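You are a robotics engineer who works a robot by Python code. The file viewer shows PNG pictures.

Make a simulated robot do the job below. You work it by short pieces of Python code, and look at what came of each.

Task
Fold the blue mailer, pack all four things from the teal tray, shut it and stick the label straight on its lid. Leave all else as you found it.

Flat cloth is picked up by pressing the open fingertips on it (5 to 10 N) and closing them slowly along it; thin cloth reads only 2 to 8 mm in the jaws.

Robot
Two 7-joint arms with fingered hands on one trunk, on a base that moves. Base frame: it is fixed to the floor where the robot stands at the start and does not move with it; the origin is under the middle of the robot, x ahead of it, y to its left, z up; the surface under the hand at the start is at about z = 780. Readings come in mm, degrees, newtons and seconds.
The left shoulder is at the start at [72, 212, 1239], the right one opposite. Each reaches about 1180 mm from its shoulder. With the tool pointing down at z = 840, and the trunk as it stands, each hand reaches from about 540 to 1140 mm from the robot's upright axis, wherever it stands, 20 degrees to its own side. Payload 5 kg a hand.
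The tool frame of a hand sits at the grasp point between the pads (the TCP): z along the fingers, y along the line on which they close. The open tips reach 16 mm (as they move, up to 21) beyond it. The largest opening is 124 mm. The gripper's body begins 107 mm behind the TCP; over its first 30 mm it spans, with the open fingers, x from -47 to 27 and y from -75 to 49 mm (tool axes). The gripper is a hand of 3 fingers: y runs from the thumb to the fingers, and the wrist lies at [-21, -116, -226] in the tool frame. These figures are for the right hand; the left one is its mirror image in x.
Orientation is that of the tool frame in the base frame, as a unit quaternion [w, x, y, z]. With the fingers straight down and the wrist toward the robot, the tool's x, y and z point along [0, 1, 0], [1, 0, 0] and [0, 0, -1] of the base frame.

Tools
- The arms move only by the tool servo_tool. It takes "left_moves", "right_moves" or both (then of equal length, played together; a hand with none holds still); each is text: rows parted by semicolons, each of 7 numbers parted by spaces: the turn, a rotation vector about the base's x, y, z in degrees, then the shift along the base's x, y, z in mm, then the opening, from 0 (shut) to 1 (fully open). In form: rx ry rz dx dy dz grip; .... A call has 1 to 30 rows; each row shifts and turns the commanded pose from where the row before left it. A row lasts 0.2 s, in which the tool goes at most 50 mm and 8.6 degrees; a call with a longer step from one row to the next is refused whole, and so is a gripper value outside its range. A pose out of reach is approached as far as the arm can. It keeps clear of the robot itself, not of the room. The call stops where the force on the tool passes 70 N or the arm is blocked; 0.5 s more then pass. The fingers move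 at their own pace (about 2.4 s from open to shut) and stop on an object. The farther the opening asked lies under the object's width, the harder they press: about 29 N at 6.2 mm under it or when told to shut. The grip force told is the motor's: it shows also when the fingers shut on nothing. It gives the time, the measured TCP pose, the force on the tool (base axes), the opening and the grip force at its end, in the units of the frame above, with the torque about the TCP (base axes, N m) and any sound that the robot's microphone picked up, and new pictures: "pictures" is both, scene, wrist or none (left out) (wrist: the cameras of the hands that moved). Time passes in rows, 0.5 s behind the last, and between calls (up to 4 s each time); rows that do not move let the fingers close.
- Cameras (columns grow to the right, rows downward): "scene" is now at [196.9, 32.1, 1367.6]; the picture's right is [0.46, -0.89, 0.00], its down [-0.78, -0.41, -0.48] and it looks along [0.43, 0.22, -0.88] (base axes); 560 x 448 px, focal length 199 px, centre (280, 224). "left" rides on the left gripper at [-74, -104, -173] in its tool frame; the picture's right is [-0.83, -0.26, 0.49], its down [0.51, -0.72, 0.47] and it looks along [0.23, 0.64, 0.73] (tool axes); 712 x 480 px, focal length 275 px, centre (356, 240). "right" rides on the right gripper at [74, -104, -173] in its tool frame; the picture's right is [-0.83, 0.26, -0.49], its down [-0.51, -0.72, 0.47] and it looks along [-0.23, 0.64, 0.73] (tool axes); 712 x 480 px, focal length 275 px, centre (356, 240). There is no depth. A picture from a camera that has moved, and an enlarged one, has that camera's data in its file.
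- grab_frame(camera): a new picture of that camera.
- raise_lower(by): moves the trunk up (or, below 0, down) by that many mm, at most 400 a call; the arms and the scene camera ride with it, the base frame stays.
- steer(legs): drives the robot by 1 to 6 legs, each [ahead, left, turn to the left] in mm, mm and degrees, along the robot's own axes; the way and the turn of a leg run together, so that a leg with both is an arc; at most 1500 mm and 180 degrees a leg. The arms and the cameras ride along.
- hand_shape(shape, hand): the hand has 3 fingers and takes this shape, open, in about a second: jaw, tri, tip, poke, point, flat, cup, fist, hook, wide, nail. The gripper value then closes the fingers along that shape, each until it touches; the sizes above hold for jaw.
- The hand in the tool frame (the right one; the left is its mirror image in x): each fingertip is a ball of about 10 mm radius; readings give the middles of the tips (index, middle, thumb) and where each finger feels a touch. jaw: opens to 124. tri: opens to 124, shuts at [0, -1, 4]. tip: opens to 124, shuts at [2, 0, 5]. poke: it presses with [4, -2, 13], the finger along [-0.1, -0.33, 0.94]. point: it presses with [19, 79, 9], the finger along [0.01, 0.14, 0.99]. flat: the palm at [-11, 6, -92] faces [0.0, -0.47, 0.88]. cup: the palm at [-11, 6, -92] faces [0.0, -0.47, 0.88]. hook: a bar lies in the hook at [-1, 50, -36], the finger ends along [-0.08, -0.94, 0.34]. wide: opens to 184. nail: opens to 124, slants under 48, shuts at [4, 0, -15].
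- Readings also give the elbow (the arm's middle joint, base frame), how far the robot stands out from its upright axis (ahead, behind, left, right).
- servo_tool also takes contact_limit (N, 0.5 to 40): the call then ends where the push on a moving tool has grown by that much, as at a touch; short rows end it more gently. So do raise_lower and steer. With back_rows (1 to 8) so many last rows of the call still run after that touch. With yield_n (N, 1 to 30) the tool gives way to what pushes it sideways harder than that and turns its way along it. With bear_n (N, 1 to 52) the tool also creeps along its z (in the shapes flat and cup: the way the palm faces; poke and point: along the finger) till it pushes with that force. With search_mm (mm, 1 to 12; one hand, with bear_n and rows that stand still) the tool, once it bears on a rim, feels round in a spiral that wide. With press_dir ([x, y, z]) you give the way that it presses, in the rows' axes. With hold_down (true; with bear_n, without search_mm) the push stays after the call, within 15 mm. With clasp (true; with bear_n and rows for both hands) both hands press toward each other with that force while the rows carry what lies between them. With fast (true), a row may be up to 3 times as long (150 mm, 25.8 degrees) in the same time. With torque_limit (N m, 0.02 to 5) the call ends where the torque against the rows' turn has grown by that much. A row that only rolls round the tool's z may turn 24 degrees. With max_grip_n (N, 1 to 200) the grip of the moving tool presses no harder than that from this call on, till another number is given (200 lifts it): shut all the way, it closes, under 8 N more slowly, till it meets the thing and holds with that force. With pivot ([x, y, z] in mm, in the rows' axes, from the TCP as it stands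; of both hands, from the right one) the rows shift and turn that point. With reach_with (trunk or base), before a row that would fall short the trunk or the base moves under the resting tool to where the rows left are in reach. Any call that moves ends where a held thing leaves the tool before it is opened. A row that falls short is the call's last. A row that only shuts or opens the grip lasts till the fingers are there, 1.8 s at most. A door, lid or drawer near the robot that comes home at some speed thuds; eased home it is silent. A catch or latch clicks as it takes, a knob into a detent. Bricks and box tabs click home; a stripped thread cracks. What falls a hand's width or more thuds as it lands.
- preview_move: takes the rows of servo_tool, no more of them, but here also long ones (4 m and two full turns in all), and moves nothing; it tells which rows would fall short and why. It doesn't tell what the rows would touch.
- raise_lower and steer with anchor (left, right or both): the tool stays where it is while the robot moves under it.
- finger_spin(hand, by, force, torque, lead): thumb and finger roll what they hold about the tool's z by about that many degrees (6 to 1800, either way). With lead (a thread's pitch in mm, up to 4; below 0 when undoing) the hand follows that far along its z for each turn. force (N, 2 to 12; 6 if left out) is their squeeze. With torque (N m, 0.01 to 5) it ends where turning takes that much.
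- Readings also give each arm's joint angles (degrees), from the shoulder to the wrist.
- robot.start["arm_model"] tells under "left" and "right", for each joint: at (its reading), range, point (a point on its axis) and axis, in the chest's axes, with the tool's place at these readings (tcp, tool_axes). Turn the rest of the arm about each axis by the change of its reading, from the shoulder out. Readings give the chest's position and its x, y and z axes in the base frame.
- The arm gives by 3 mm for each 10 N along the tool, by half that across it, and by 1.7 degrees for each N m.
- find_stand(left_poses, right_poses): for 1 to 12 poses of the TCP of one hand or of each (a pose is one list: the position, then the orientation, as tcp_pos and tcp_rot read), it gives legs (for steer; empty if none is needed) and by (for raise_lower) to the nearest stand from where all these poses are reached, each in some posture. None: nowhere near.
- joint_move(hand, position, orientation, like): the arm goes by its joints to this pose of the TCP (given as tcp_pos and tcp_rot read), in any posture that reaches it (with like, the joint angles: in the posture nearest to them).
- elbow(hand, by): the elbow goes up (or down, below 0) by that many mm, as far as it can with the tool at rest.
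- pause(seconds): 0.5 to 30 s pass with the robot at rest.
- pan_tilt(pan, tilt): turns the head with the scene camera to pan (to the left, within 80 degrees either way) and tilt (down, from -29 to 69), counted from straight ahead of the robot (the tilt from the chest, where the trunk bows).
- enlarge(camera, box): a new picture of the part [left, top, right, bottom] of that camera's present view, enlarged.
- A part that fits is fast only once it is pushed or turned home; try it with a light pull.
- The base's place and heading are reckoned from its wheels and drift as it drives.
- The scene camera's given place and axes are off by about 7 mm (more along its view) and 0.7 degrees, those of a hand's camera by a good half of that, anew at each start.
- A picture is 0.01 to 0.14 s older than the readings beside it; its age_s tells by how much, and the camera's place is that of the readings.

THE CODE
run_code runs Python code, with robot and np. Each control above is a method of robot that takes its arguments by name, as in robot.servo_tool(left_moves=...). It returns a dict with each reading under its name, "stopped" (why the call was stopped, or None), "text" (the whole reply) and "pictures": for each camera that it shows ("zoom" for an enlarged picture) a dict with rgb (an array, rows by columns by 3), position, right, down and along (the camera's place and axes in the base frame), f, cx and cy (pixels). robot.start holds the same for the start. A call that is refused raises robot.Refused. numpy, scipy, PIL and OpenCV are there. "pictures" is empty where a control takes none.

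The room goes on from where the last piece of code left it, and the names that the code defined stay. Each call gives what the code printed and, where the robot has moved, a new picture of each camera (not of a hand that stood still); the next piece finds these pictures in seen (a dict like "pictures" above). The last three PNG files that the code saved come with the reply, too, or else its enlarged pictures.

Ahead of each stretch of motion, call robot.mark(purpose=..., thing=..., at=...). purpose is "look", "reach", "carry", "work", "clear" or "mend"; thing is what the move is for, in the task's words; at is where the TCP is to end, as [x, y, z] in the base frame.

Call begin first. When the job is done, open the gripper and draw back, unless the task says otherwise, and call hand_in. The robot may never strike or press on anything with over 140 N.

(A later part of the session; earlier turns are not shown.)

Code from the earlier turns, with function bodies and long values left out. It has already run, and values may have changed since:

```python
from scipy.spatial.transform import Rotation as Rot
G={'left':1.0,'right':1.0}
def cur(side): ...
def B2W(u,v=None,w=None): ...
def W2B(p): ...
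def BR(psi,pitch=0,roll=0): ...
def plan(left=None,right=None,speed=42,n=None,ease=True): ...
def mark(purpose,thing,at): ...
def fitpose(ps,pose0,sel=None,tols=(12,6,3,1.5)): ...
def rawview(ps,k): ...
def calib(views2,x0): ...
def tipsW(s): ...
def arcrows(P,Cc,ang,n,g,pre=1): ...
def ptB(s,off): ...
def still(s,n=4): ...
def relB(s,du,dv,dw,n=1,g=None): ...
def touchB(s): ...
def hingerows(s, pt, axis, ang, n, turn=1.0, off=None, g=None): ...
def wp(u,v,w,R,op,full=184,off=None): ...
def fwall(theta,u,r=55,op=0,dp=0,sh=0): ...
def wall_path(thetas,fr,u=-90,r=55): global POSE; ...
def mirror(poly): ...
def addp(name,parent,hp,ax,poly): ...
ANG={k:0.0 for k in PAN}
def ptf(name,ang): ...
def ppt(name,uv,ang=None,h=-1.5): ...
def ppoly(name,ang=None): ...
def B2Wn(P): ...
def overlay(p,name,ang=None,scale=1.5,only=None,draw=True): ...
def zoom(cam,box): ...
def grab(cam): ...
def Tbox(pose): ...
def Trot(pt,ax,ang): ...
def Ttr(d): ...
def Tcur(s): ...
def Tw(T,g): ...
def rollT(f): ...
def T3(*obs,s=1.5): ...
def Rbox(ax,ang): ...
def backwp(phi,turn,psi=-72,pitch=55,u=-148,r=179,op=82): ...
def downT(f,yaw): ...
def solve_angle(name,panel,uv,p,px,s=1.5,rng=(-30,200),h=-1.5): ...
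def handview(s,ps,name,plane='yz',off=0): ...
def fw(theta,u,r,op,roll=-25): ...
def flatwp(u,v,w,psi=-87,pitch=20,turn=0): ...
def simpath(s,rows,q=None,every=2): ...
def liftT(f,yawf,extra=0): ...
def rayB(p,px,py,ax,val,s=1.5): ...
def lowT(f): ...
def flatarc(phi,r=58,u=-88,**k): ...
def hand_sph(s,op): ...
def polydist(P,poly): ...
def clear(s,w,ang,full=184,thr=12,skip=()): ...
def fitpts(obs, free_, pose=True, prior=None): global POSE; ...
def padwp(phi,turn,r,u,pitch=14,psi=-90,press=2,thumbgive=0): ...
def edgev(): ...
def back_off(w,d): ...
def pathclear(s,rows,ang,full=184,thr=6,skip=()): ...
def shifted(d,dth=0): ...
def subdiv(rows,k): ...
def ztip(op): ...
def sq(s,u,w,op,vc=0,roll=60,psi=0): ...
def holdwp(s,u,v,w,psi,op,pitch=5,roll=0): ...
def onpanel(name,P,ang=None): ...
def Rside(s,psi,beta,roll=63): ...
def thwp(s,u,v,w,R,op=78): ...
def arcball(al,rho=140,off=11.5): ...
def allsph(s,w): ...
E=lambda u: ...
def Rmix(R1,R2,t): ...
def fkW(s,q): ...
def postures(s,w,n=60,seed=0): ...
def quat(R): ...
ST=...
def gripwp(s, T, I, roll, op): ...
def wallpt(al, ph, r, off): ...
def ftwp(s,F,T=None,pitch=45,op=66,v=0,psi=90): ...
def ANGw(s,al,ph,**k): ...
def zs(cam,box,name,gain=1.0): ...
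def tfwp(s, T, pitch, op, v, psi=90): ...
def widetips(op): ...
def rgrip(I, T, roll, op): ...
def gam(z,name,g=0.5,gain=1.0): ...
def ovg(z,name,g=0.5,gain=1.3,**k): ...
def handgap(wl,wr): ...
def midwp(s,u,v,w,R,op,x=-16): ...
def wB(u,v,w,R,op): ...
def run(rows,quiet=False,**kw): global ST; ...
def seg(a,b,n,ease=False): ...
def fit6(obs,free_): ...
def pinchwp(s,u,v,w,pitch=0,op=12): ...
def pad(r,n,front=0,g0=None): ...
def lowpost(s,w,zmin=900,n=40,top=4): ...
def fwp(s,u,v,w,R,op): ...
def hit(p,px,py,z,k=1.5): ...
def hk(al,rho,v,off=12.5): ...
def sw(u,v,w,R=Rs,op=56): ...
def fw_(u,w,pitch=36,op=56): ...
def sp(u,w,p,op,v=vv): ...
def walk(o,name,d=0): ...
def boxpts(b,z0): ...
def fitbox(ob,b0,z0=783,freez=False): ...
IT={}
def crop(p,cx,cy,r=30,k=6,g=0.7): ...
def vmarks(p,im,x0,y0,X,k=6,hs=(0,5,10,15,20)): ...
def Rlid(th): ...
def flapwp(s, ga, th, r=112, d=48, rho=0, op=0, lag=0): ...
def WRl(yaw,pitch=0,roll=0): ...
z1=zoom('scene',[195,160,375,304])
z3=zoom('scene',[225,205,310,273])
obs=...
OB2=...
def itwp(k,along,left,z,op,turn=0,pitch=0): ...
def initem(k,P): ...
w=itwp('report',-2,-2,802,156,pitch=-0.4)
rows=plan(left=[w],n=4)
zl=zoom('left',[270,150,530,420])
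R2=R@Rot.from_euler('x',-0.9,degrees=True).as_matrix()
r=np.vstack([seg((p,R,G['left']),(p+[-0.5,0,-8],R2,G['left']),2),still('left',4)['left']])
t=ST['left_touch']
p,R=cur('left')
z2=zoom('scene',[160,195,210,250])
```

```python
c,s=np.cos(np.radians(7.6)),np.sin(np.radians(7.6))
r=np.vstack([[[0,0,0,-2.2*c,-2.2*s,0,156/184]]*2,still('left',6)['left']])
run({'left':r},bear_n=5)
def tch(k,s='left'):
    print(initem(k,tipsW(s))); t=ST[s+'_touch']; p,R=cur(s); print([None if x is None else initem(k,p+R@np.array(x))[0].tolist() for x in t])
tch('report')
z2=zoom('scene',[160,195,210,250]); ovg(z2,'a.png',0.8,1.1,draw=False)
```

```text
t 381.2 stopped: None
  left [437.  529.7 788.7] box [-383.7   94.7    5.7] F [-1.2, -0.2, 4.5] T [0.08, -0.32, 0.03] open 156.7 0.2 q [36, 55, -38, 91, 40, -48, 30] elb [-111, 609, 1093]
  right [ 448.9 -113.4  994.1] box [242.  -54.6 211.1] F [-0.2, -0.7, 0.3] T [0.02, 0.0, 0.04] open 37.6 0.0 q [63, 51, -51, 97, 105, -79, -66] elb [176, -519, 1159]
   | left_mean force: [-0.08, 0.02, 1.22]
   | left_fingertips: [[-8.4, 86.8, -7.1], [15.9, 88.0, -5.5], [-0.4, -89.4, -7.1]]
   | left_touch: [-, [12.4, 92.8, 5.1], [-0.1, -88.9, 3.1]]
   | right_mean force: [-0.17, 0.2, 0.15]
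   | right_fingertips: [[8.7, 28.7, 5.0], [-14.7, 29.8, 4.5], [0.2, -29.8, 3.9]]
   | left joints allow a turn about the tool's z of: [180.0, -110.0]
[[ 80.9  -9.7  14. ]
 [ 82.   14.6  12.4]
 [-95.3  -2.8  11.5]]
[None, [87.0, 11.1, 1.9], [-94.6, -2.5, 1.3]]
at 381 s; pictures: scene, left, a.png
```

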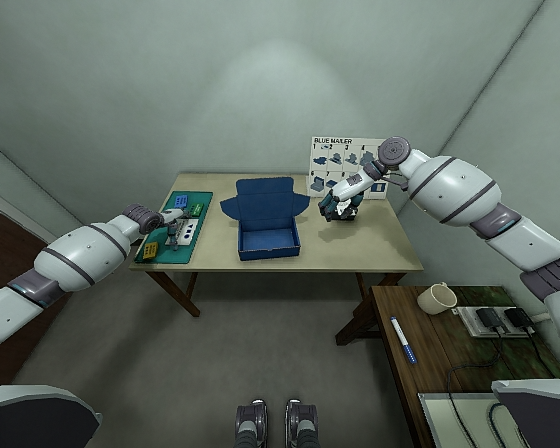

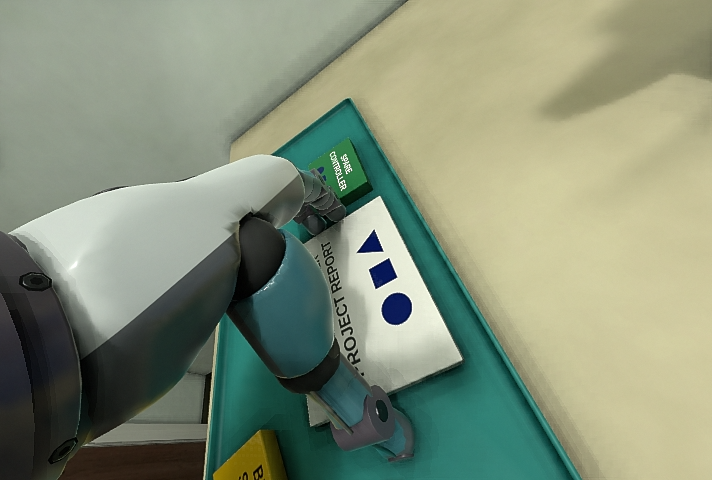

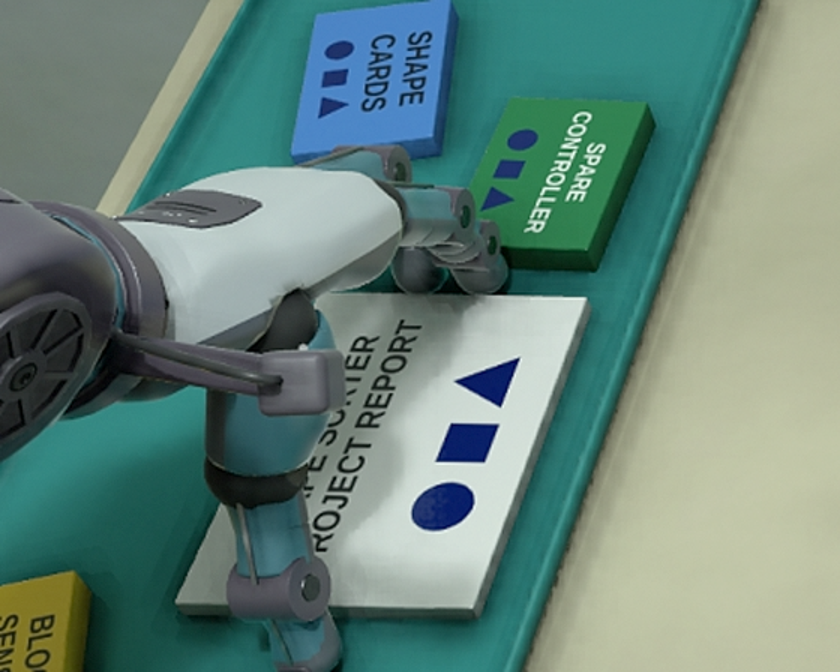

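```python
mark('work','report',cur('left')[0])
r=np.array([[0,0,0,0,0,0,128/184]]*5,float)
run({'left':r},bear_n=3,max_grip_n=15)
tch('report')
z2=zoom('scene',[160,195,210,250]); ovg(z2,'a.png',0.8,1.1,draw=False)
```

```text
t 382.7 stopped: None
  left [437.8 528.8 793.3] box [-382.6   95.2   10.3] F [0.3, -0.7, 5.2] T [0.01, -0.17, -0.05] open 142.0 14.6 q [37, 55, -38, 92, 40, -48, 30] elb [-110, 612, 1095]
  right [ 449.  -113.5  994.2] box [242.1 -54.5 211.2] F [-0.2, 0.3, -0.7] T [-0.01, -0.02, -0.02] open 37.6 0.1 q [63, 51, -51, 97, 105, -79, -66] elb [176, -519, 1159]
   | left_mean force: [0.48, -0.35, 7.38]
   | left_fingertips: [[-6.8, 80.4, -2.5], [16.0, 82.4, -0.3], [0.1, -79.7, -2.9]]
   | left_touch: [[-7.9, 75.2, 2.5], [16.1, 75.3, 3.3], [0.1, -71.9, 1.5]]
   | right_mean force: [0.08, 0.04, 0.03]
   | right_fingertips: [[8.7, 28.7, 5.0], [-14.7, 29.8, 4.5], [0.2, -29.8, 3.9]]
   | left joints allow a turn about the tool's z of: [180.0, -110.0]
[[ 75.2  -9.5  14.1]
 [ 77.2  13.3  11.9]
 [-84.9  -2.9  12. ]]
[[70.1, -10.6, 9.0], [70.2, 13.4, 8.2], [-77.0, -2.9, 7.7]]
at 383 s; pictures: scene, left, a.png
```

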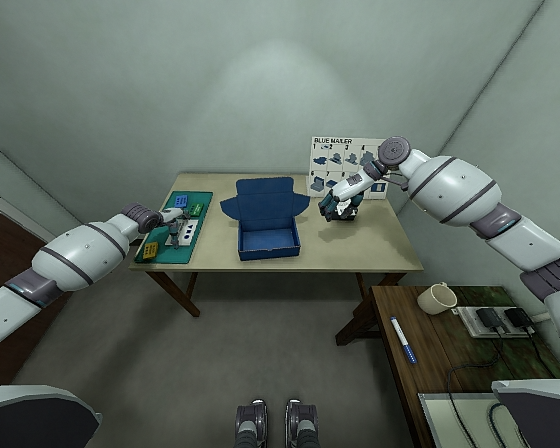

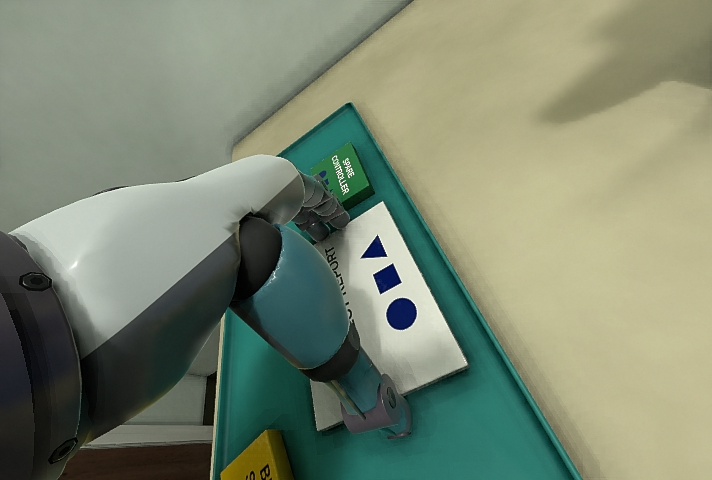

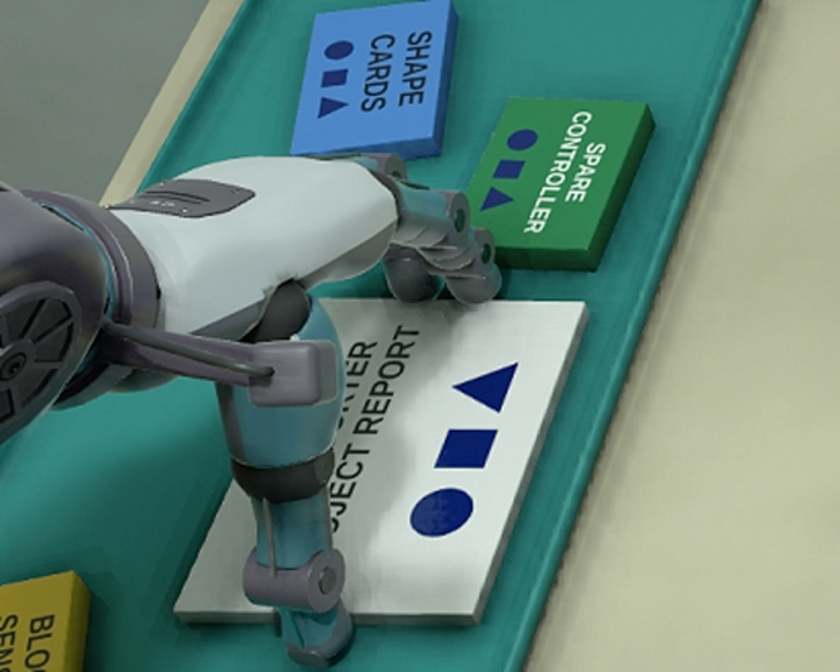

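```python
mark('carry','report',B2W(0,5,12))
r=np.array([[0,0,0,0,0,dz,G['left']] for dz in (4,6,8,8,8,6)],float)
run({'left':r})
tch('report')
z2=zoom('scene',[150,190,215,255]); ovg(z2,'a.png',0.8,1.1,draw=False)
```

```text
t 384.2 stopped: None
  left [437.4 528.7 831.3] box [-382.6   94.8   48.3] F [-0.5, -0.2, -0.1] T [0.01, 0.01, 0.01] open 137.5 14.4 q [38, 57, -37, 95, 42, -52, 30] elb [-112, 620, 1108]
  right [ 449.5 -113.2  994.2] box [242.  -53.9 211.2] F [-0.3, 0.1, 0.5] T [-0.02, -0.01, 0.03] open 37.6 0.1 q [63, 51, -51, 97, 105, -79, -66] elb [176, -519, 1159]
   | left_fingertips: [[-8.1, 72.2, 0.1], [15.9, 81.3, -0.1], [-1.6, -69.5, 2.2]]
   | left_touch: [-, [17.4, 86.4, 10.7], [-0.7, -60.3, 2.2]]
   | right_fingertips: [[8.7, 28.7, 5.0], [-14.7, 29.8, 4.5], [0.2, -29.8, 3.9]]
   | left joints allow a turn about the tool's z of: [180.0, -100.0]
[[ 66.7 -10.7  48.7]
 [ 75.7  13.4  49. ]
 [-75.   -4.8  45.6]]
[None, [80.9, 14.9, 38.2], [-65.8, -3.9, 45.7]]
at 384 s; pictures: scene, left, a.png
```

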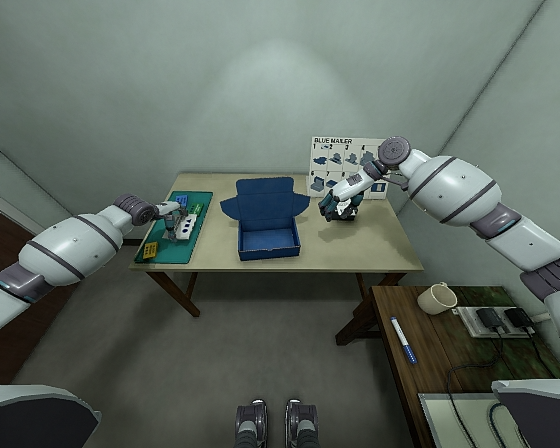

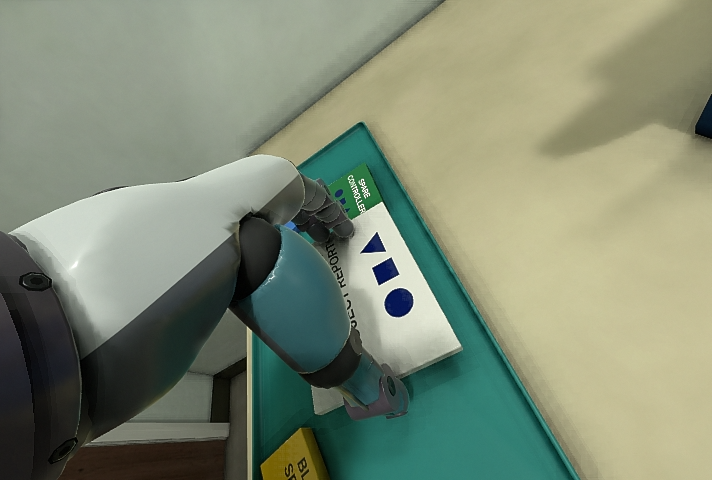

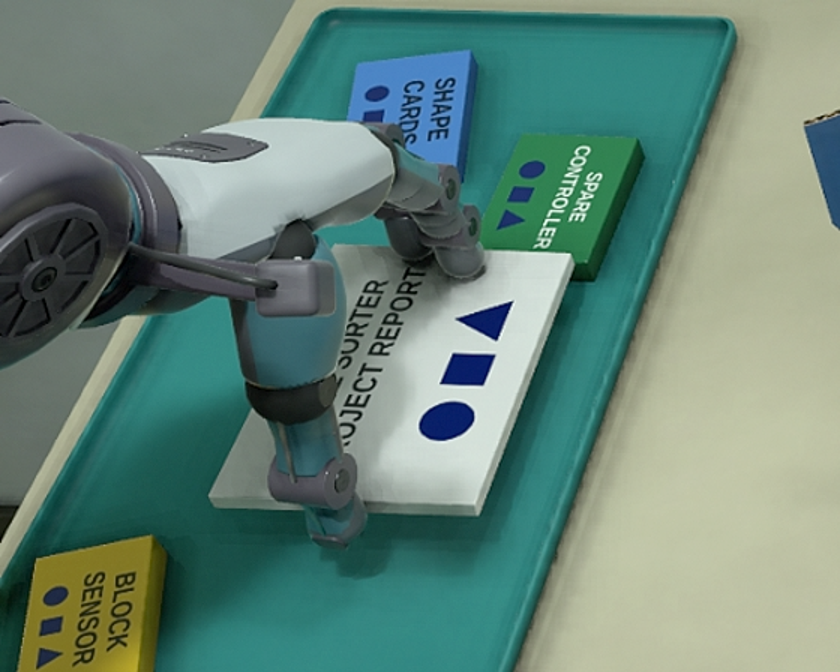

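```python
za=zoom('scene',[170,205,195,225]); ovg(za,'a.png',0.8,1.1,draw=False)
zb=zoom('left',[295,190,395,258]); ovg(zb,'b.png',0.7,1.1,draw=False)
zc=zoom('right',[375,125,455,195]); ovg(zc,'c.png',0.8,1.1,draw=False)
```

```text
at 384 s; pictures: a.png, b.png, c.png
```

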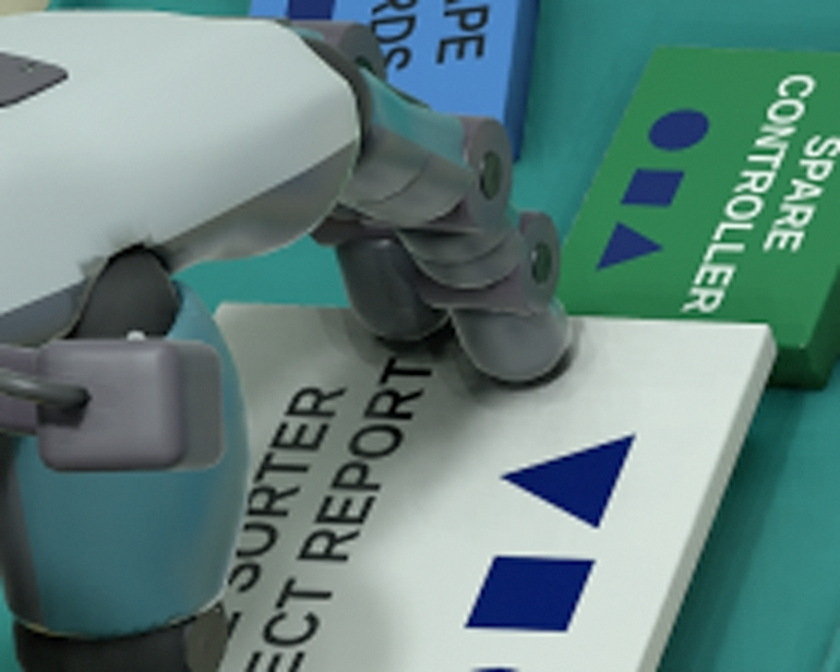

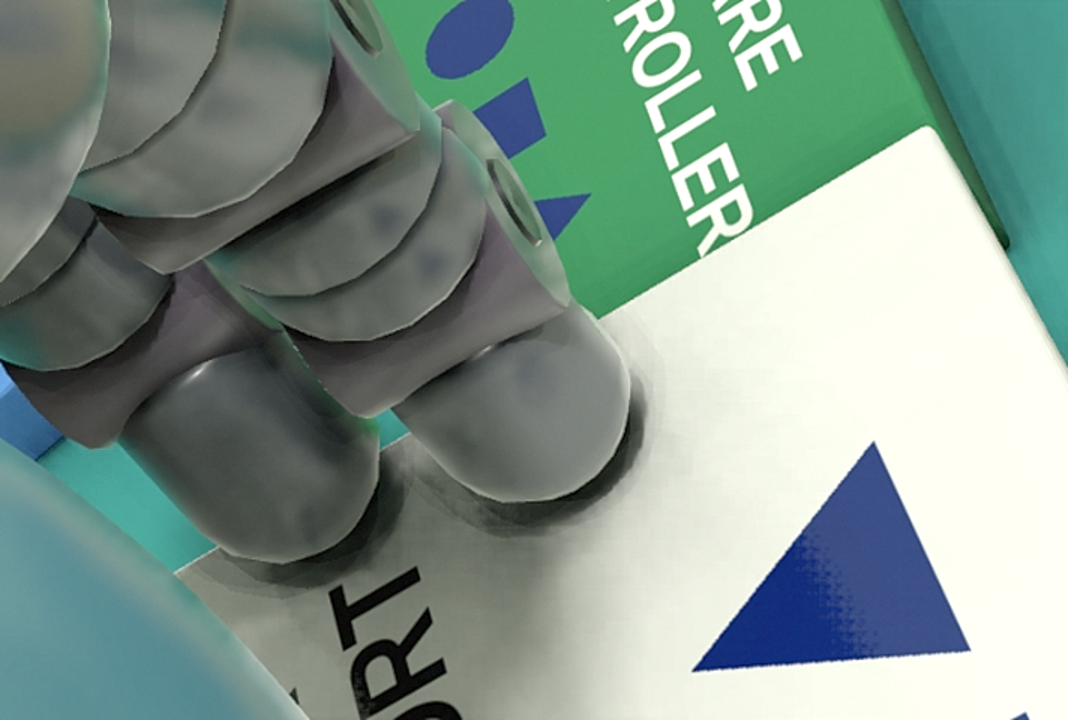

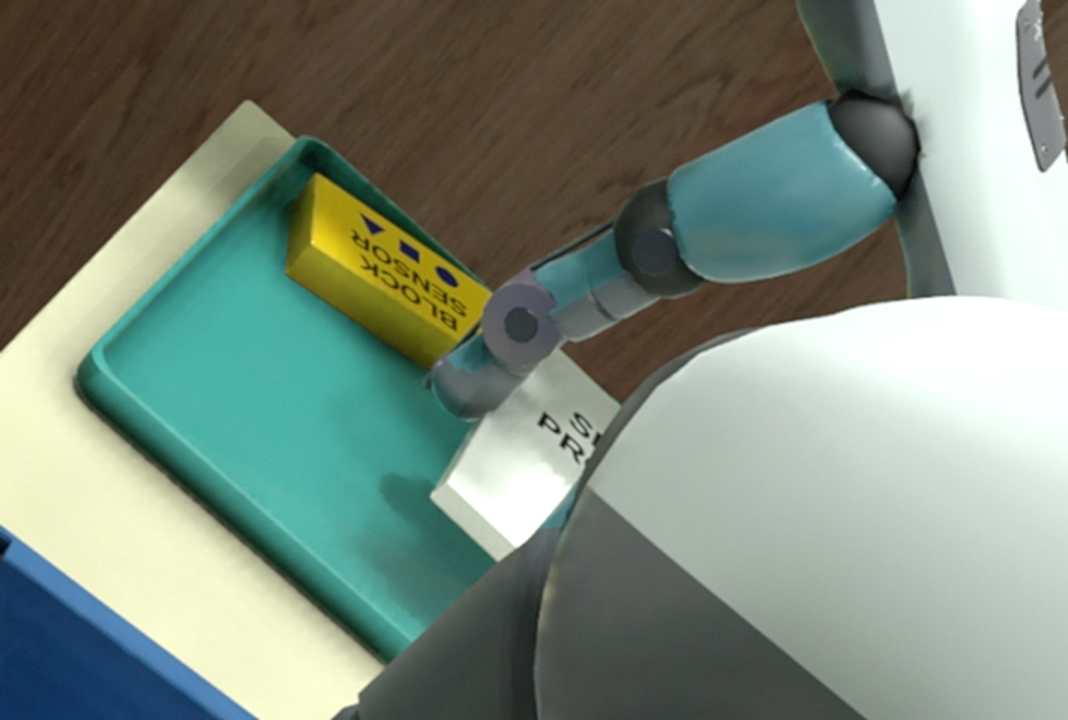

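```python
R2=WRl(7.6,3.6); tgt=np.array([580,535,797.5])
pf=tgt-R2@np.array([2.7,13,12]); print(pf)
mark('mend','report',pf)
rows=plan(left=[(pf+[-25,-3,17],R2,G['left']),(pf+[0,0,6],R2,G['left'])],n=8)
print(rows['left'].round(1))
run(rows,quiet=True)
tch('report')
if not ST['stopped']:
    run({'left':np.array([[0,0,0,0,0,-3,G['left']]]*3,float)},contact_limit=1.5)
    tch('report')
z2=zoom('scene',[160,185,215,240]); ovg(z2,'a.png',0.8,1.1,draw=False)
```

```text
[566.74985015 530.50812431 808.66004399]
[[ 0.  -0.3 -0.  11.  -0.1 -0.6  0.7]
 [ 0.1 -0.6 -0.1 20.1 -0.2 -1.1  0.7]
 [ 0.1 -0.6 -0.  19.1 -0.2 -1.   0.7]
 [ 0.1 -0.6 -0.  19.1 -0.2 -1.   0.7]
 [ 0.1 -0.6 -0.  19.1 -0.2 -1.   0.7]
 [ 0.1 -0.5 -0.  18.8  0.1 -2.1  0.7]
 [ 0.   0.   0.  13.9  1.7 -6.1  0.7]
 [ 0.   0.   0.   8.3  1.  -3.7  0.7]]
[[195.9 -26.4  35.3]
 [205.7  -2.9  35.9]
 [ 54.2 -17.8  26.1]]
[None, [210.5, -1.8, 24.9], [62.2, -17.9, 26.1]]
t 387.2 stopped: stopped in row 3 (left hand): the force on the tool changed by as much as was asked; the commanded pose now lies on the row's line, as far along as the tool got
  left [568.  530.2 813.9] box [-351.4  221.6   30.9] F [1.3, 0.4, 4.6] T [-0.02, 0.1, -0.02] open 119.5 7.0 q [51, 43, -40, 74, 42, -48, 19] elb [-4, 556, 1084]
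  right [ 449.1 -113.4  994.2] box [242.  -54.4 211.2] F [-0.2, -1.0, -0.1] T [0.04, 0.03, 0.04] open 37.6 0.1 q [63, 51, -51, 97, 105, -79, -66] elb [176, -519, 1159]
   | left_fingertips: [[-7.3, 70.4, 3.4], [16.6, 80.5, 3.0], [-0.5, -70.9, 2.1]]
   | left_touch: [[-8.4, 67.8, 12.1], [17.2, 84.1, 13.4], [-0.6, -63.6, 3.7]]
   | right_fingertips: [[8.7, 28.7, 5.0], [-14.7, 29.8, 4.5], [0.2, -29.8, 3.9]]
   | left joints allow a turn about the tool's z of: [80.0, -140.0]
   | stopped in row 3 (left hand): the force on the tool changed by as much as was asked; the commanded pose now lies on the row's line, as far along as the tool got
[[194.6 -26.2  31.6]
 [204.7  -2.4  32.6]
 [ 53.5 -18.9  24.7]]
[[192.5, -27.3, 22.8], [208.9, -1.8, 22.4], [60.8, -19.0, 23.5]]
at 387 s; pictures: scene, left, a.png
```

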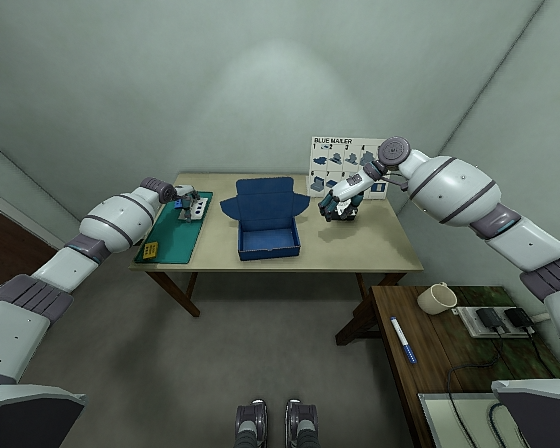

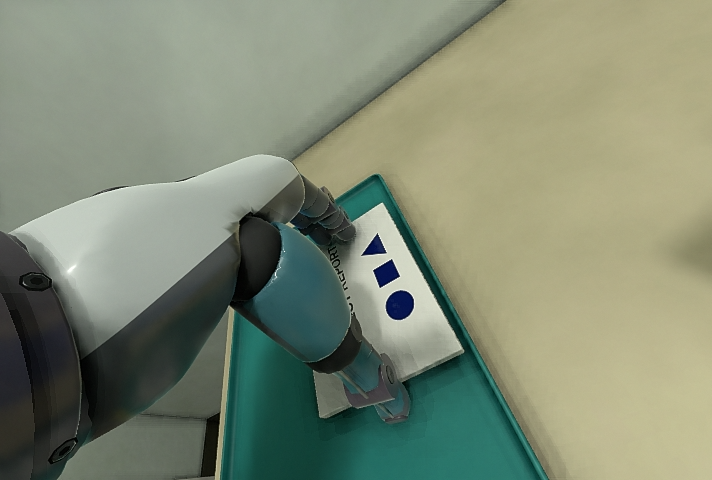

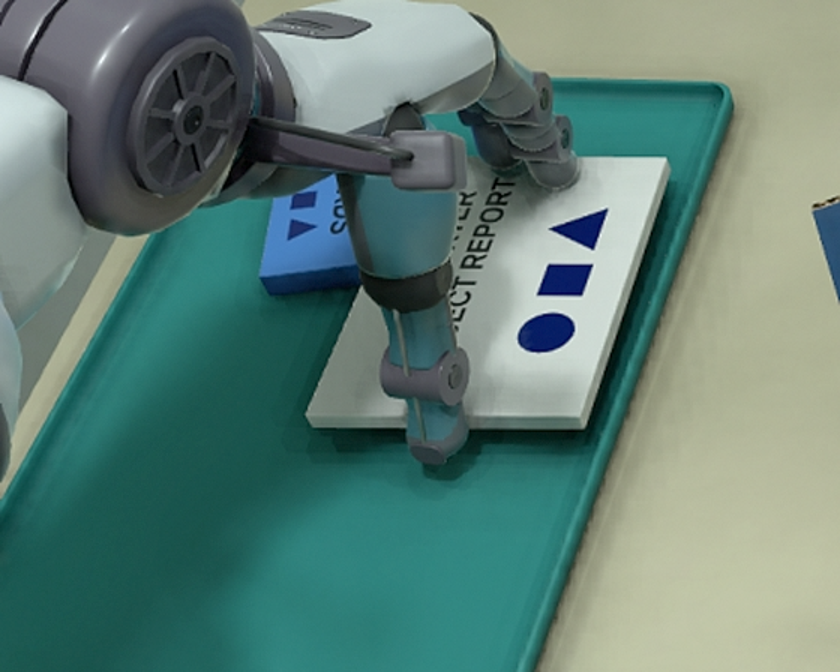

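```python
ob=[(z2,dict(NLt=(306,413),NRt=(580,416),FRt=(666,157),NRb=(584,428),NLb=(310,426)))]
x,e=fitbox(ob,[578,532,7,147,105,6.5],z0=798.5); print(x.round(1),e)
old=IT['report'].copy(); c,s=np.cos(np.radians(7.6)),np.sin(np.radians(7.6))
print('by touch',old[:2]+134.6*np.array([c,s]))
IT['report'][:3]=x[:3]
p,R=cur('left'); print(initem('report',p)); tch('report')
```

```text
[578.7 535.2   8.5 147.3 104.8   6.8 798.5] 0.5553987455305632
by touch [575.91761172 550.10171013]
[[-11.4  -3.3  30.9]]
[[ 59.  -12.   31.6]
 [ 69.5  11.7  32.6]
 [-82.   -2.5  24.7]]
[[56.9, -13.0, 22.8], [73.7, 12.2, 22.4], [-74.6, -2.7, 23.5]]
at 387 s; pictures: none, as the robot has not moved
```

```python
a=(*cur('left'),G['left'])
w0=(a[0]+[2,0,1],a[1],166/184); w1=itwp('report',-1,-2,813,166); w2=itwp('report',0,-2,798.5,162)
mark('mend','report',w2[0])
r0=seg(a,w0,3); r0[:,6]=166/184
r=np.vstack([r0,seg(w0,w1,2),seg(w1,w2,2),np.array([[0,0,0,0,0,0,130/184]]*3)])
run({'left':r},max_grip_n=14)
tch('report')
z2=zoom('scene',[160,185,215,240]); ovg(z2,'a.png',0.8,1.1,draw=False)
```

```text
t 392.6 stopped: None
  left [577.7 534.2 796.3] box [-352.9  232.    13.3] F [-1.2, 1.0, 1.3] T [-0.02, -0.15, 0.0] open 144.7 14.2 q [53, 40, -41, 68, 43, -49, 17] elb [18, 540, 1078]
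  right [ 448.6 -112.8  991.9] box [241.3 -54.7 208.9] F [-0.7, -0.1, 0.2] T [0.0, 0.04, 0.05] open 37.6 0.0 q [63, 51, -51, 97, 105, -79, -66] elb [176, -519, 1159]
   | left_mean force: [-0.1, -0.01, 0.89]
   | left_fingertips: [[-7.7, 81.1, -1.5], [16.2, 80.0, 0.4], [-0.3, -83.3, -3.4]]
   | left_touch: [[-9.4, 72.9, -7.8], [15.4, 72.9, -0.7], [0.9, -75.1, -10.4]]
   | right_mean force: [-0.12, -0.24, -0.14]
   | right_fingertips: [[8.7, 28.7, 5.0], [-14.7, 29.8, 4.5], [0.2, -29.8, 3.9]]
   | left joints allow a turn about the tool's z of: [70.0, -120.0]
[[ 79.9  -8.7  15.4]
 [ 78.9  15.2  13.4]
 [-84.5  -0.9  16.1]]
[[71.6, -10.4, 21.6], [71.8, 14.4, 14.5], [-76.3, 0.3, 23.2]]
at 393 s; pictures: scene, left, a.png
```

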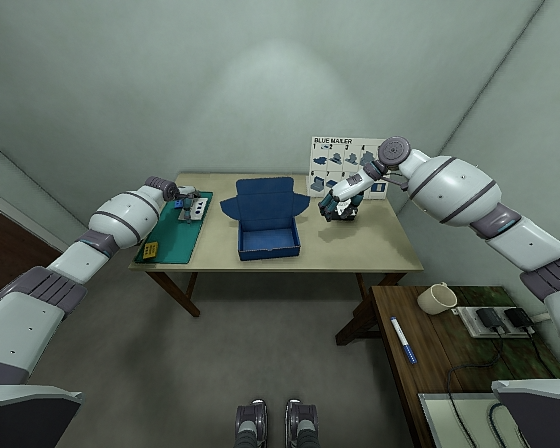

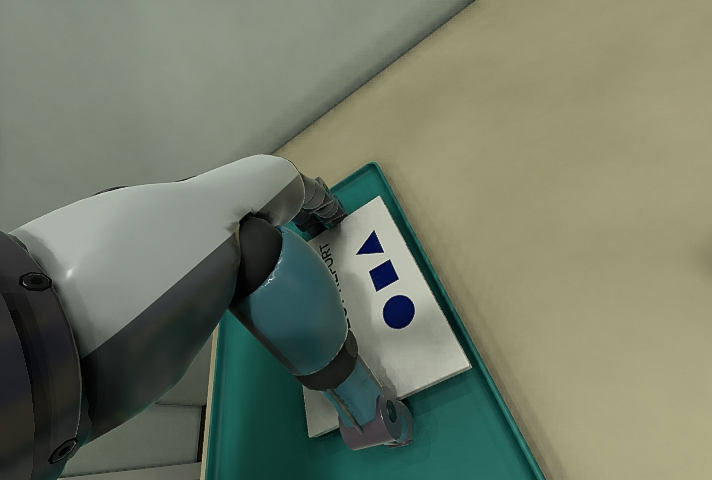

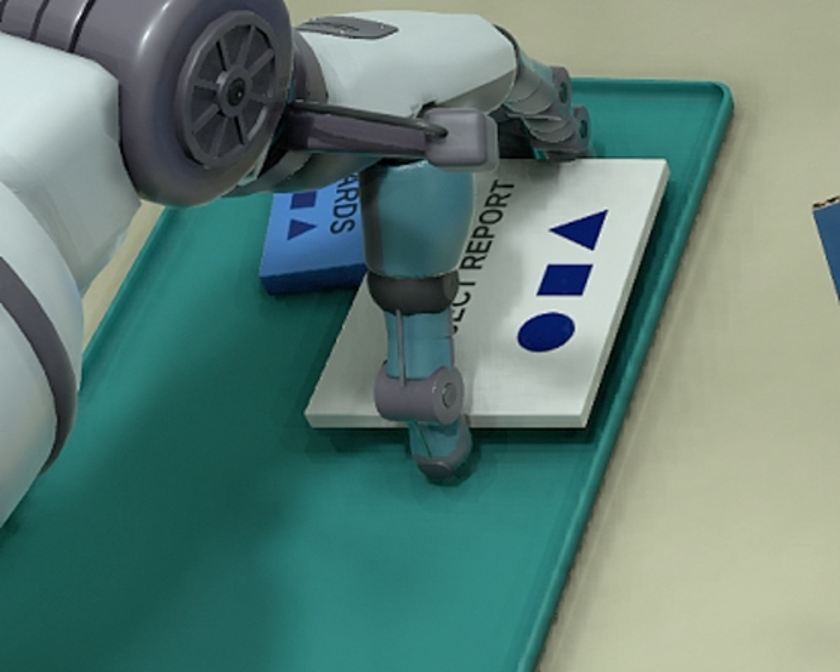

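```python
def poses(s,rows):
    p,R=cur(s); out=[]
    for r in rows:
        p=p+r[3:6]; R=Rot.from_rotvec(np.radians(r[:3])).as_matrix()@R; out.append((p,R,r[6]))
    return out
def objclear(s,rows,L,W,zb,thr=10,op=None):
    pts=[np.array([x,y,zb]) for x in np.linspace(-W/2,W/2,5) for y in np.linspace(-L/2,L/2,7)]
    for i,(p,R,g) in enumerate(poses(s,rows)):
        m=min((polydist(W2B(p+R@o),ppoly(k,ANG)),k) for o in pts for k in ('fL','oL','F','B','lid','iL','iR'))
        c=clear(s,(p,R,g if op is None else op/184),ANG,thr=thr,skip=('base',))
        if m[0]<thr or c: print(i,W2B(p).round(0),'obj',round(m[0]),m[1],c[:3])
g=G['left']*184; p,R=cur('left')
wl=[(p+[0,0,35],R,G['left']),wB(-335,110,95,BR(-32),g),wB(-265,10,112,BR(-66),g),wB(-150,-12,112,BR(-86),g),wB(-30,0,108,BR(-89),g),wB(0,4,92,BR(-89),g)]
rows=plan(left=wl,speed=30); print(len(rows['left'])); print(rows['left'].round(1))
objclear('left',rows['left'],147,105,-3,thr=14,op=146); simpath('left',rows['left'],every=4)
print(clear('left',wB(0,4,14,BR(-89),146),ANG,thr=14,skip=('base',))); print(clear('left',wB(0,4,14,BR(-89),158),ANG,thr=14,skip=('base',)))
```

```text
23
[[  0.    0.    0.    0.    0.   18.    0.7]
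 [  0.    0.   -2.2  -9.7  -4.1  21.    0.7]
 [  0.    0.1  -5.1 -22.4  -9.4   9.2   0.7]
 [  0.    0.1  -5.1 -22.4  -9.4   9.2   0.7]
 [  0.    0.1  -5.1 -22.4  -9.4   9.2   0.7]
 [  0.    0.1  -5.1 -22.4  -9.4   9.2   0.7]
 [  0.    0.   -5.1 -18.6 -11.1   6.8   0.7]
 [  0.    0.   -5.3 -12.4 -14.5   2.6   0.7]
 [  0.    0.   -5.1 -12.  -14.    2.6   0.7]
 [  0.    0.   -5.1 -12.  -14.    2.6   0.7]
 [  0.    0.   -5.1 -12.  -14.    2.6   0.7]
 [  0.    0.   -5.1 -12.  -14.    2.6   0.7]
 [  0.    0.   -5.1 -12.  -14.    2.6   0.7]
 [  0.    0.   -5.1  -1.3 -26.2   0.6   0.7]
 [  0.    0.   -5.1   1.9 -30.    0.    0.7]
 [  0.    0.   -5.1   1.9 -30.    0.    0.7]
 [  0.    0.   -5.1   1.9 -30.    0.    0.7]
 [  0.    0.   -1.3   9.3 -28.5  -0.9   0.7]
 [  0.    0.   -0.7  10.4 -28.3  -1.    0.7]
 [  0.    0.   -0.7  10.4 -28.3  -1.    0.7]
 [  0.    0.   -0.8  10.4 -28.3  -1.    0.7]
 [  0.    0.   -0.1   8.1 -20.3  -9.5   0.7]
 [  0.    0.    0.    4.7 -11.5  -6.6   0.7]]
12 [-267.   14.  111.] obj 45 fL [(11, 'Mdip', 'fL'), (12, 'Mpip', 'fL')]
13 [-242.    6.  112.] obj 27 fL [(12, 'Mdip', 'fL'), (13, 'Mpip', 'fL')]
14 [-213.    0.  112.] obj 6 fL []
22 [ 0.  4. 92.] obj 18 lid [(11, 'wrist', 'tuck'), (13, 'cuff', 'tuck')]
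0 [53, 41, -41, 70, 43, -51, 17] 0.0 elb [18, 549, 1083] wr [459, 539, 1039]
4 [49, 52, -41, 86, 58, -52, 4] 0.0 elb [-49, 603, 1112] wr [389, 541, 1088]
8 [46, 58, -41, 96, 73, -53, -16] 0.0 elb [-86, 628, 1135] wr [346, 529, 1110]
12 [46, 59, -42, 101, 84, -58, -35] 0.0 elb [-92, 633, 1141] wr [330, 500, 1120]
16 [52, 49, -48, 101, 85, -67, -46] 0.0 elb [-25, 589, 1106] wr [374, 397, 1121]
20 [57, 37, -53, 97, 79, -69, -41] 0.0 elb [50, 522, 1079] wr [422, 285, 1117]
22 [57, 34, -54, 94, 76, -68, -40] 0.0 elb [67, 498, 1068] wr [435, 253, 1101]
[(4, 'wrist', 'tuck'), (5, 'wrist', 'lid'), (7, 'wrist', 'fL'), (14, 'Mdip', 'iR'), (14, 'cuff', 'lid')]
[(4, 'wrist', 'tuck'), (5, 'wrist', 'lid'), (7, 'wrist', 'fL'), (10, 'Mdip', 'iR'), (12, 'Idip', 'iR'), (13, 'Ttip', 'iL'), (14, 'Mdip', 'eBR'), (14, 'cuff', 'lid')]
at 393 s; pictures: none, as the robot has not moved
```

```python
wl=[(p+[0,0,35],R,G['left']),wB(-338,100,95,BR(-32),g),wB(-272,-12,112,BR(-66),g),wB(-160,-28,112,BR(-85),g),wB(-35,-6,110,BR(-87.5),g),wB(0,0,92,BR(-87.5),g),wB(0,0,26,BR(-87.5),g)]
mark('carry','report',B2W(0,0,12))
rows=plan(left=wl,speed=31); print(len(rows['left']))
objclear('left',rows['left'],147,105,-3,thr=14,op=146)
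run(rows,quiet=True); print(W2B(cur('left')[0]).round(1),ST['left_force'] if 'left_force' in ST else '')
if not ST['stopped']:
    run({'left':np.array([[0,0,0,0,0,-4,G['left']]]*5,float)},contact_limit=2)
touchB('left'); print(W2B(tipsW('left')).round(1))
z3=zoom('scene',[215,195,315,275]); ovg(z3,'a.png',0.7,1.2,draw=False)
```

```text
25
22 [ 0.  0. 64.] obj 20 B [(11, 'wrist', 'tuck')]
23 [ 0.  0. 40.] obj 20 B [(11, 'wrist', 'tuck')]
24 [ 0.  0. 26.] obj 21 B [(11, 'wrist', 'tuck')]
[ 1.  -1.  23.9] 
t 399.7 stopped: stopped in row 5 (left hand): the force on the tool changed by as much as was asked; the commanded pose now lies on the row's line, as far along as the tool got
  left [441.9 133.9 793.8] box [ 0.8  0.5 10.8] F [-0.8, -0.5, -0.3] T [-0.04, -0.01, 0.0] open 143.4 14.0 q [52, 32, -55, 89, 74, -62, -44] elb [50, 478, 1038]
  right [ 448.7 -112.8  991.7] box [241.4 -54.6 208.7] F [0.0, 0.6, -0.1] T [-0.01, -0.03, 0.01] open 37.6 0.1 q [63, 51, -51, 97, 105, -79, -66] elb [176, -519, 1159]
   | left_fingertips: [[-8.8, 82.1, -1.8], [14.1, 80.4, -0.9], [0.2, -82.3, -4.6]]
   | left_touch: [[-10.1, 73.7, -6.9], [15.6, 75.1, 1.3], [0.0, -73.8, -8.7]]
   | right_fingertips: [[8.7, 28.7, 5.0], [-14.7, 29.8, 4.5], [0.2, -29.8, 3.9]]
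   | left joints allow a turn about the tool's z of: [150.0, -180.0]
   | stopped in row 5 (left hand): the force on the tool changed by as much as was asked; the commanded pose now lies on the row's line, as far along as the tool got
left touch [[-10.1, 73.7, -6.9], [15.6, 75.1, 1.3], [0.0, -73.8, -8.7]]
   -> [74.9 -6.1 17.7]
   -> [75.1 19.7  9.6]
   -> [-72.9  -3.1  19.5]
[[ 83.2  -4.4  12.6]
 [ 80.4  18.4  11.8]
 [-81.4  -3.3  15.4]]
at 400 s; pictures: scene, left, a.png
```

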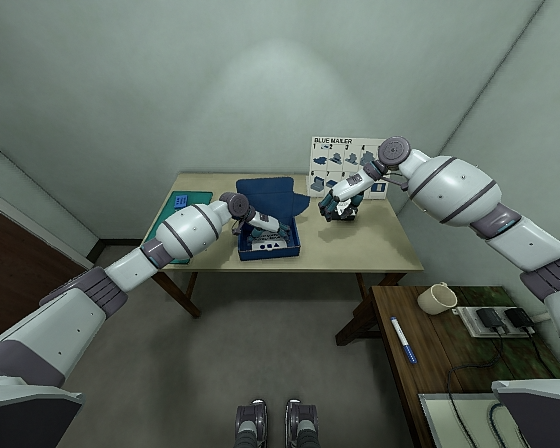

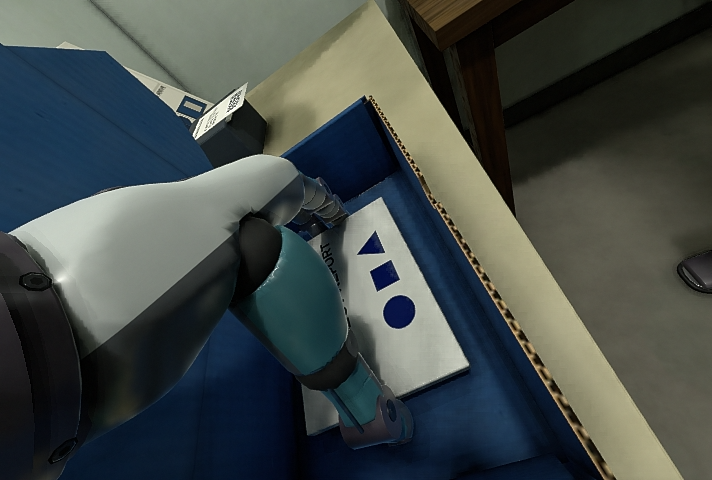

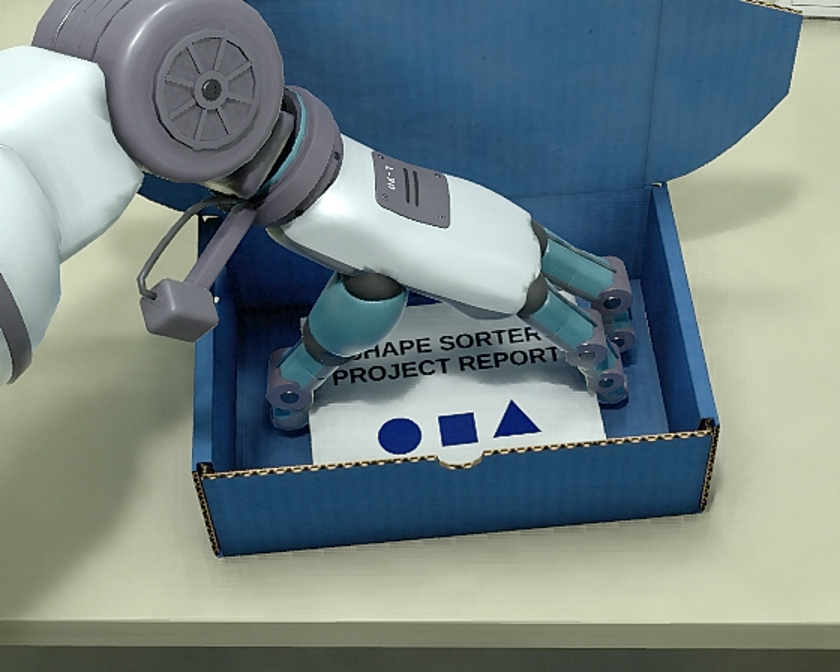

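```python
p,R=cur('left')
mark('clear','report',p+[0,0,95])
hov=itwp('cards',0,-2,830,104)
r0=np.array([[0,0,0,0,0,0,155/184]],float)
a=(p,R,155/184)
wl=[(p+[0,0,80],R,155/184),wB(-30,-8,112,BR(-87.5),150),wB(-160,-22,112,BR(-82),125),wB(-285,10,110,BR(-55),108),wB(-385,170,85,BR(-14),104),hov]
G['left']=155/184
rows=plan(left=wl,speed=42); r=np.vstack([r0,rows['left']]); print(len(r))
pathclear('left',r,ANG,thr=10)
run({'left':r[:4]},quiet=True)
mark('reach','shape cards',hov[0]-[0,0,30])
run({'left':r[4:]})
z2=zoom('scene',[150,185,215,245]); ovg(z2,'a.png',0.8,1.1,draw=False)
zl=zoom('left',[270,150,530,420]); ovg(zl,'b.png',0.9,1.0,draw=False)
z3=zoom('scene',[225,205,310,273]); ovg(z3,'c.png',0.7,1.2,draw=False)
```

```text
21
  row 0 [(9, 'Itip', 'base'), (9, 'Mtip', 'base'), (10, 'Ttip', 'base')]
t 405.8 stopped: None
  left [625.9 624.2 830.1] box [-427.9  301.2   47.1] F [-0.2, -0.4, -0.7] T [0.0, 0.0, -0.02] open 104.6 0.0 q [62, 36, -38, 51, 41, -51, 17] elb [80, 522, 1110]
  right [ 448.9 -112.8  991.5] box [241.4 -54.4 208.5] F [0.2, 0.1, -0.8] T [-0.03, 0.01, -0.02] open 37.6 0.0 q [63, 51, -51, 97, 105, -79, -66] elb [176, -519, 1159]
   | left_fingertips: [[-7.5, 61.3, 5.0], [14.9, 62.7, 5.5], [0.0, -63.1, 4.7]]
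   | right_fingertips: [[8.7, 28.7, 5.0], [-14.7, 29.8, 4.5], [0.2, -29.8, 3.9]]
   | left joints allow a turn about the tool's z of: [40.0, -80.0]
at 406 s; pictures: scene, left, a.png, b.png, c.png
```

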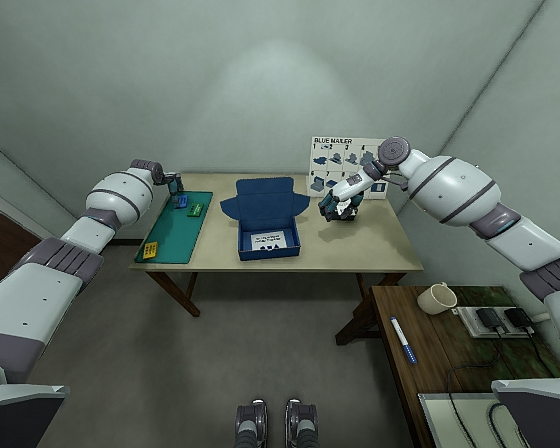

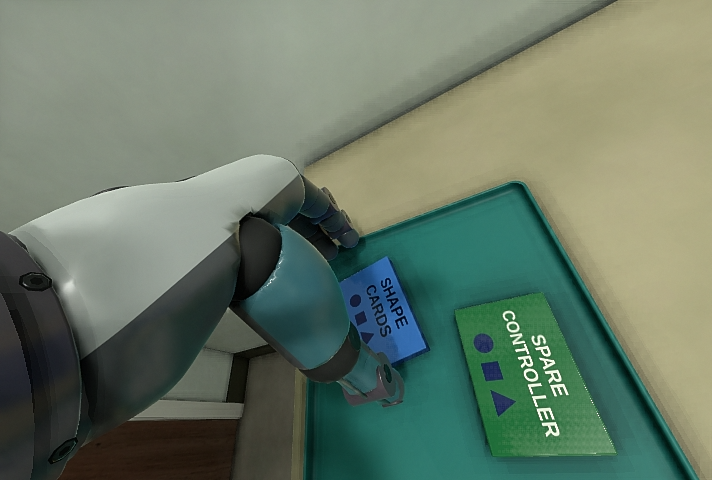

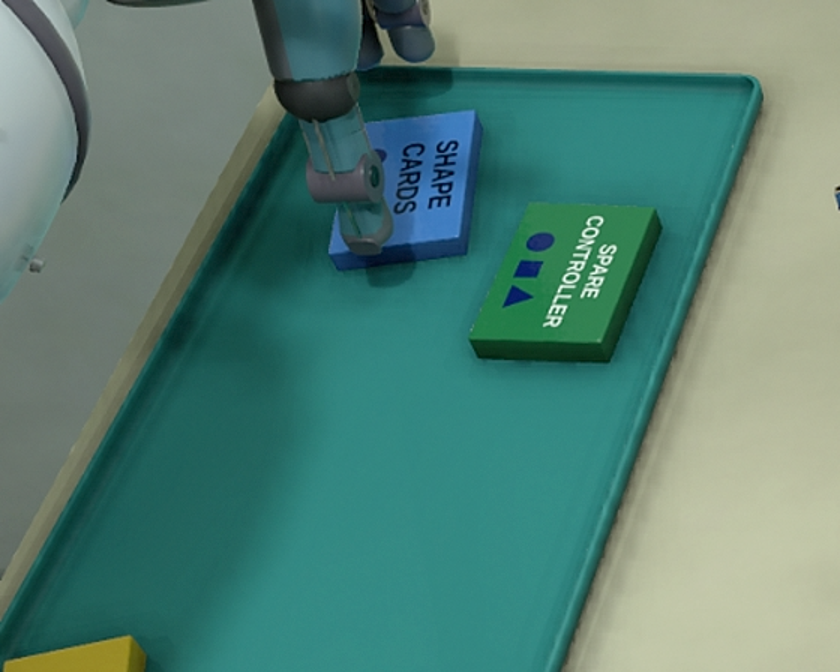

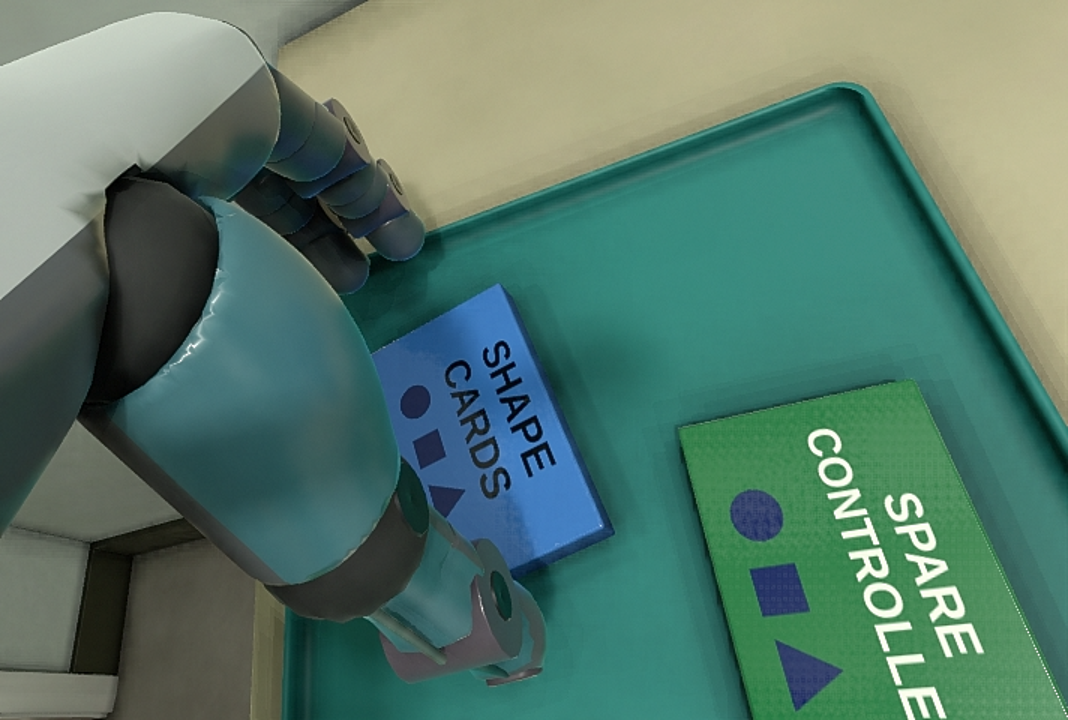

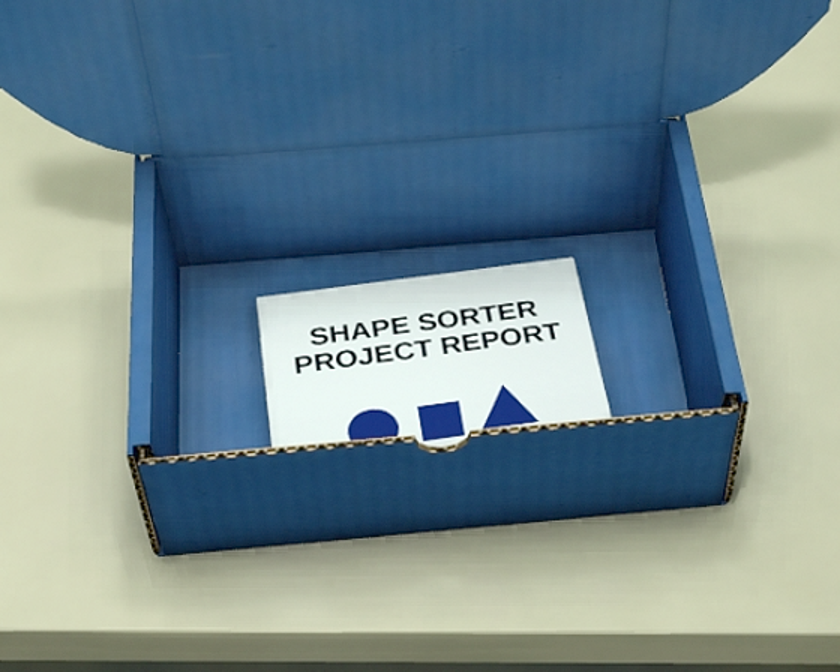

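```python
ob=[(z2,dict(FRt=(476,111),NRt=(462,237),NLt=(329,253),FRb=(483,126),NRb=(468,253),NLb=(337,269))),(zl,dict(FRt=(500,284),NRt=(604,525),NRb=(613,534)))]
x,e=fitbox(ob,IT['cards'],z0=784.5); print(x.round(1),e); IT['cards'][:]=x[:6]
ob=[(z2,dict(FLt=(528,202),FRt=(655,208),NRt=(602,343),NLt=(470,340),FRb=(663,228),NRb=(610,362),NLb=(478,358))),(zl,dict(FLt=(678,426),FRt=(915,379)))]
x,e=fitbox(ob,IT['controller'],z0=784.5); print(x.round(1),e); IT['controller'][:]=x[:6]
print([W2B(hit(z3,*q,789.5)).round(1) for q in ((257,298),(574,257))])
w=itwp('cards',0,-2,804,102)
mark('reach','shape cards',w[0]-[0,0,5])
rows=plan(left=[w],n=3)
run(rows,quiet=True)
run(still('left',3),bear_n=4,quiet=True); tch('cards')
```

```text
[623.9 625.3  20.2  86.6  57.   10.6 784.5] 1.927592283856755
[577.4 527.3   5.9  83.7  57.4  13.7 784.5] 1.7289816715542958
[array([-76.5,  47.7,   6.5]), array([70.9, 57.1,  6.5])]
[[ 60.  -11.4  11.4]
 [ 60.9  11.1  11.1]
 [-62.3  -3.1  12. ]]
Traceback (most recent call last):
  File "code260", line 10, in <module>
    run(still('left',3),bear_n=4,quiet=True); tch('cards')
                                              ~~~^^^^^^^^^
  File "code250", line 5, in tch
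    print(initem(k,tipsW(s))); t=ST[s+'_touch']; p,R=cur(s); print([None if x is None else initem(k,p+R@np.array(x))[0].tolist() for x in t])
                                 ~~^^^^^^^^^^^^
KeyError: 'left_touch'
at 408 s; pictures: scene, left
```

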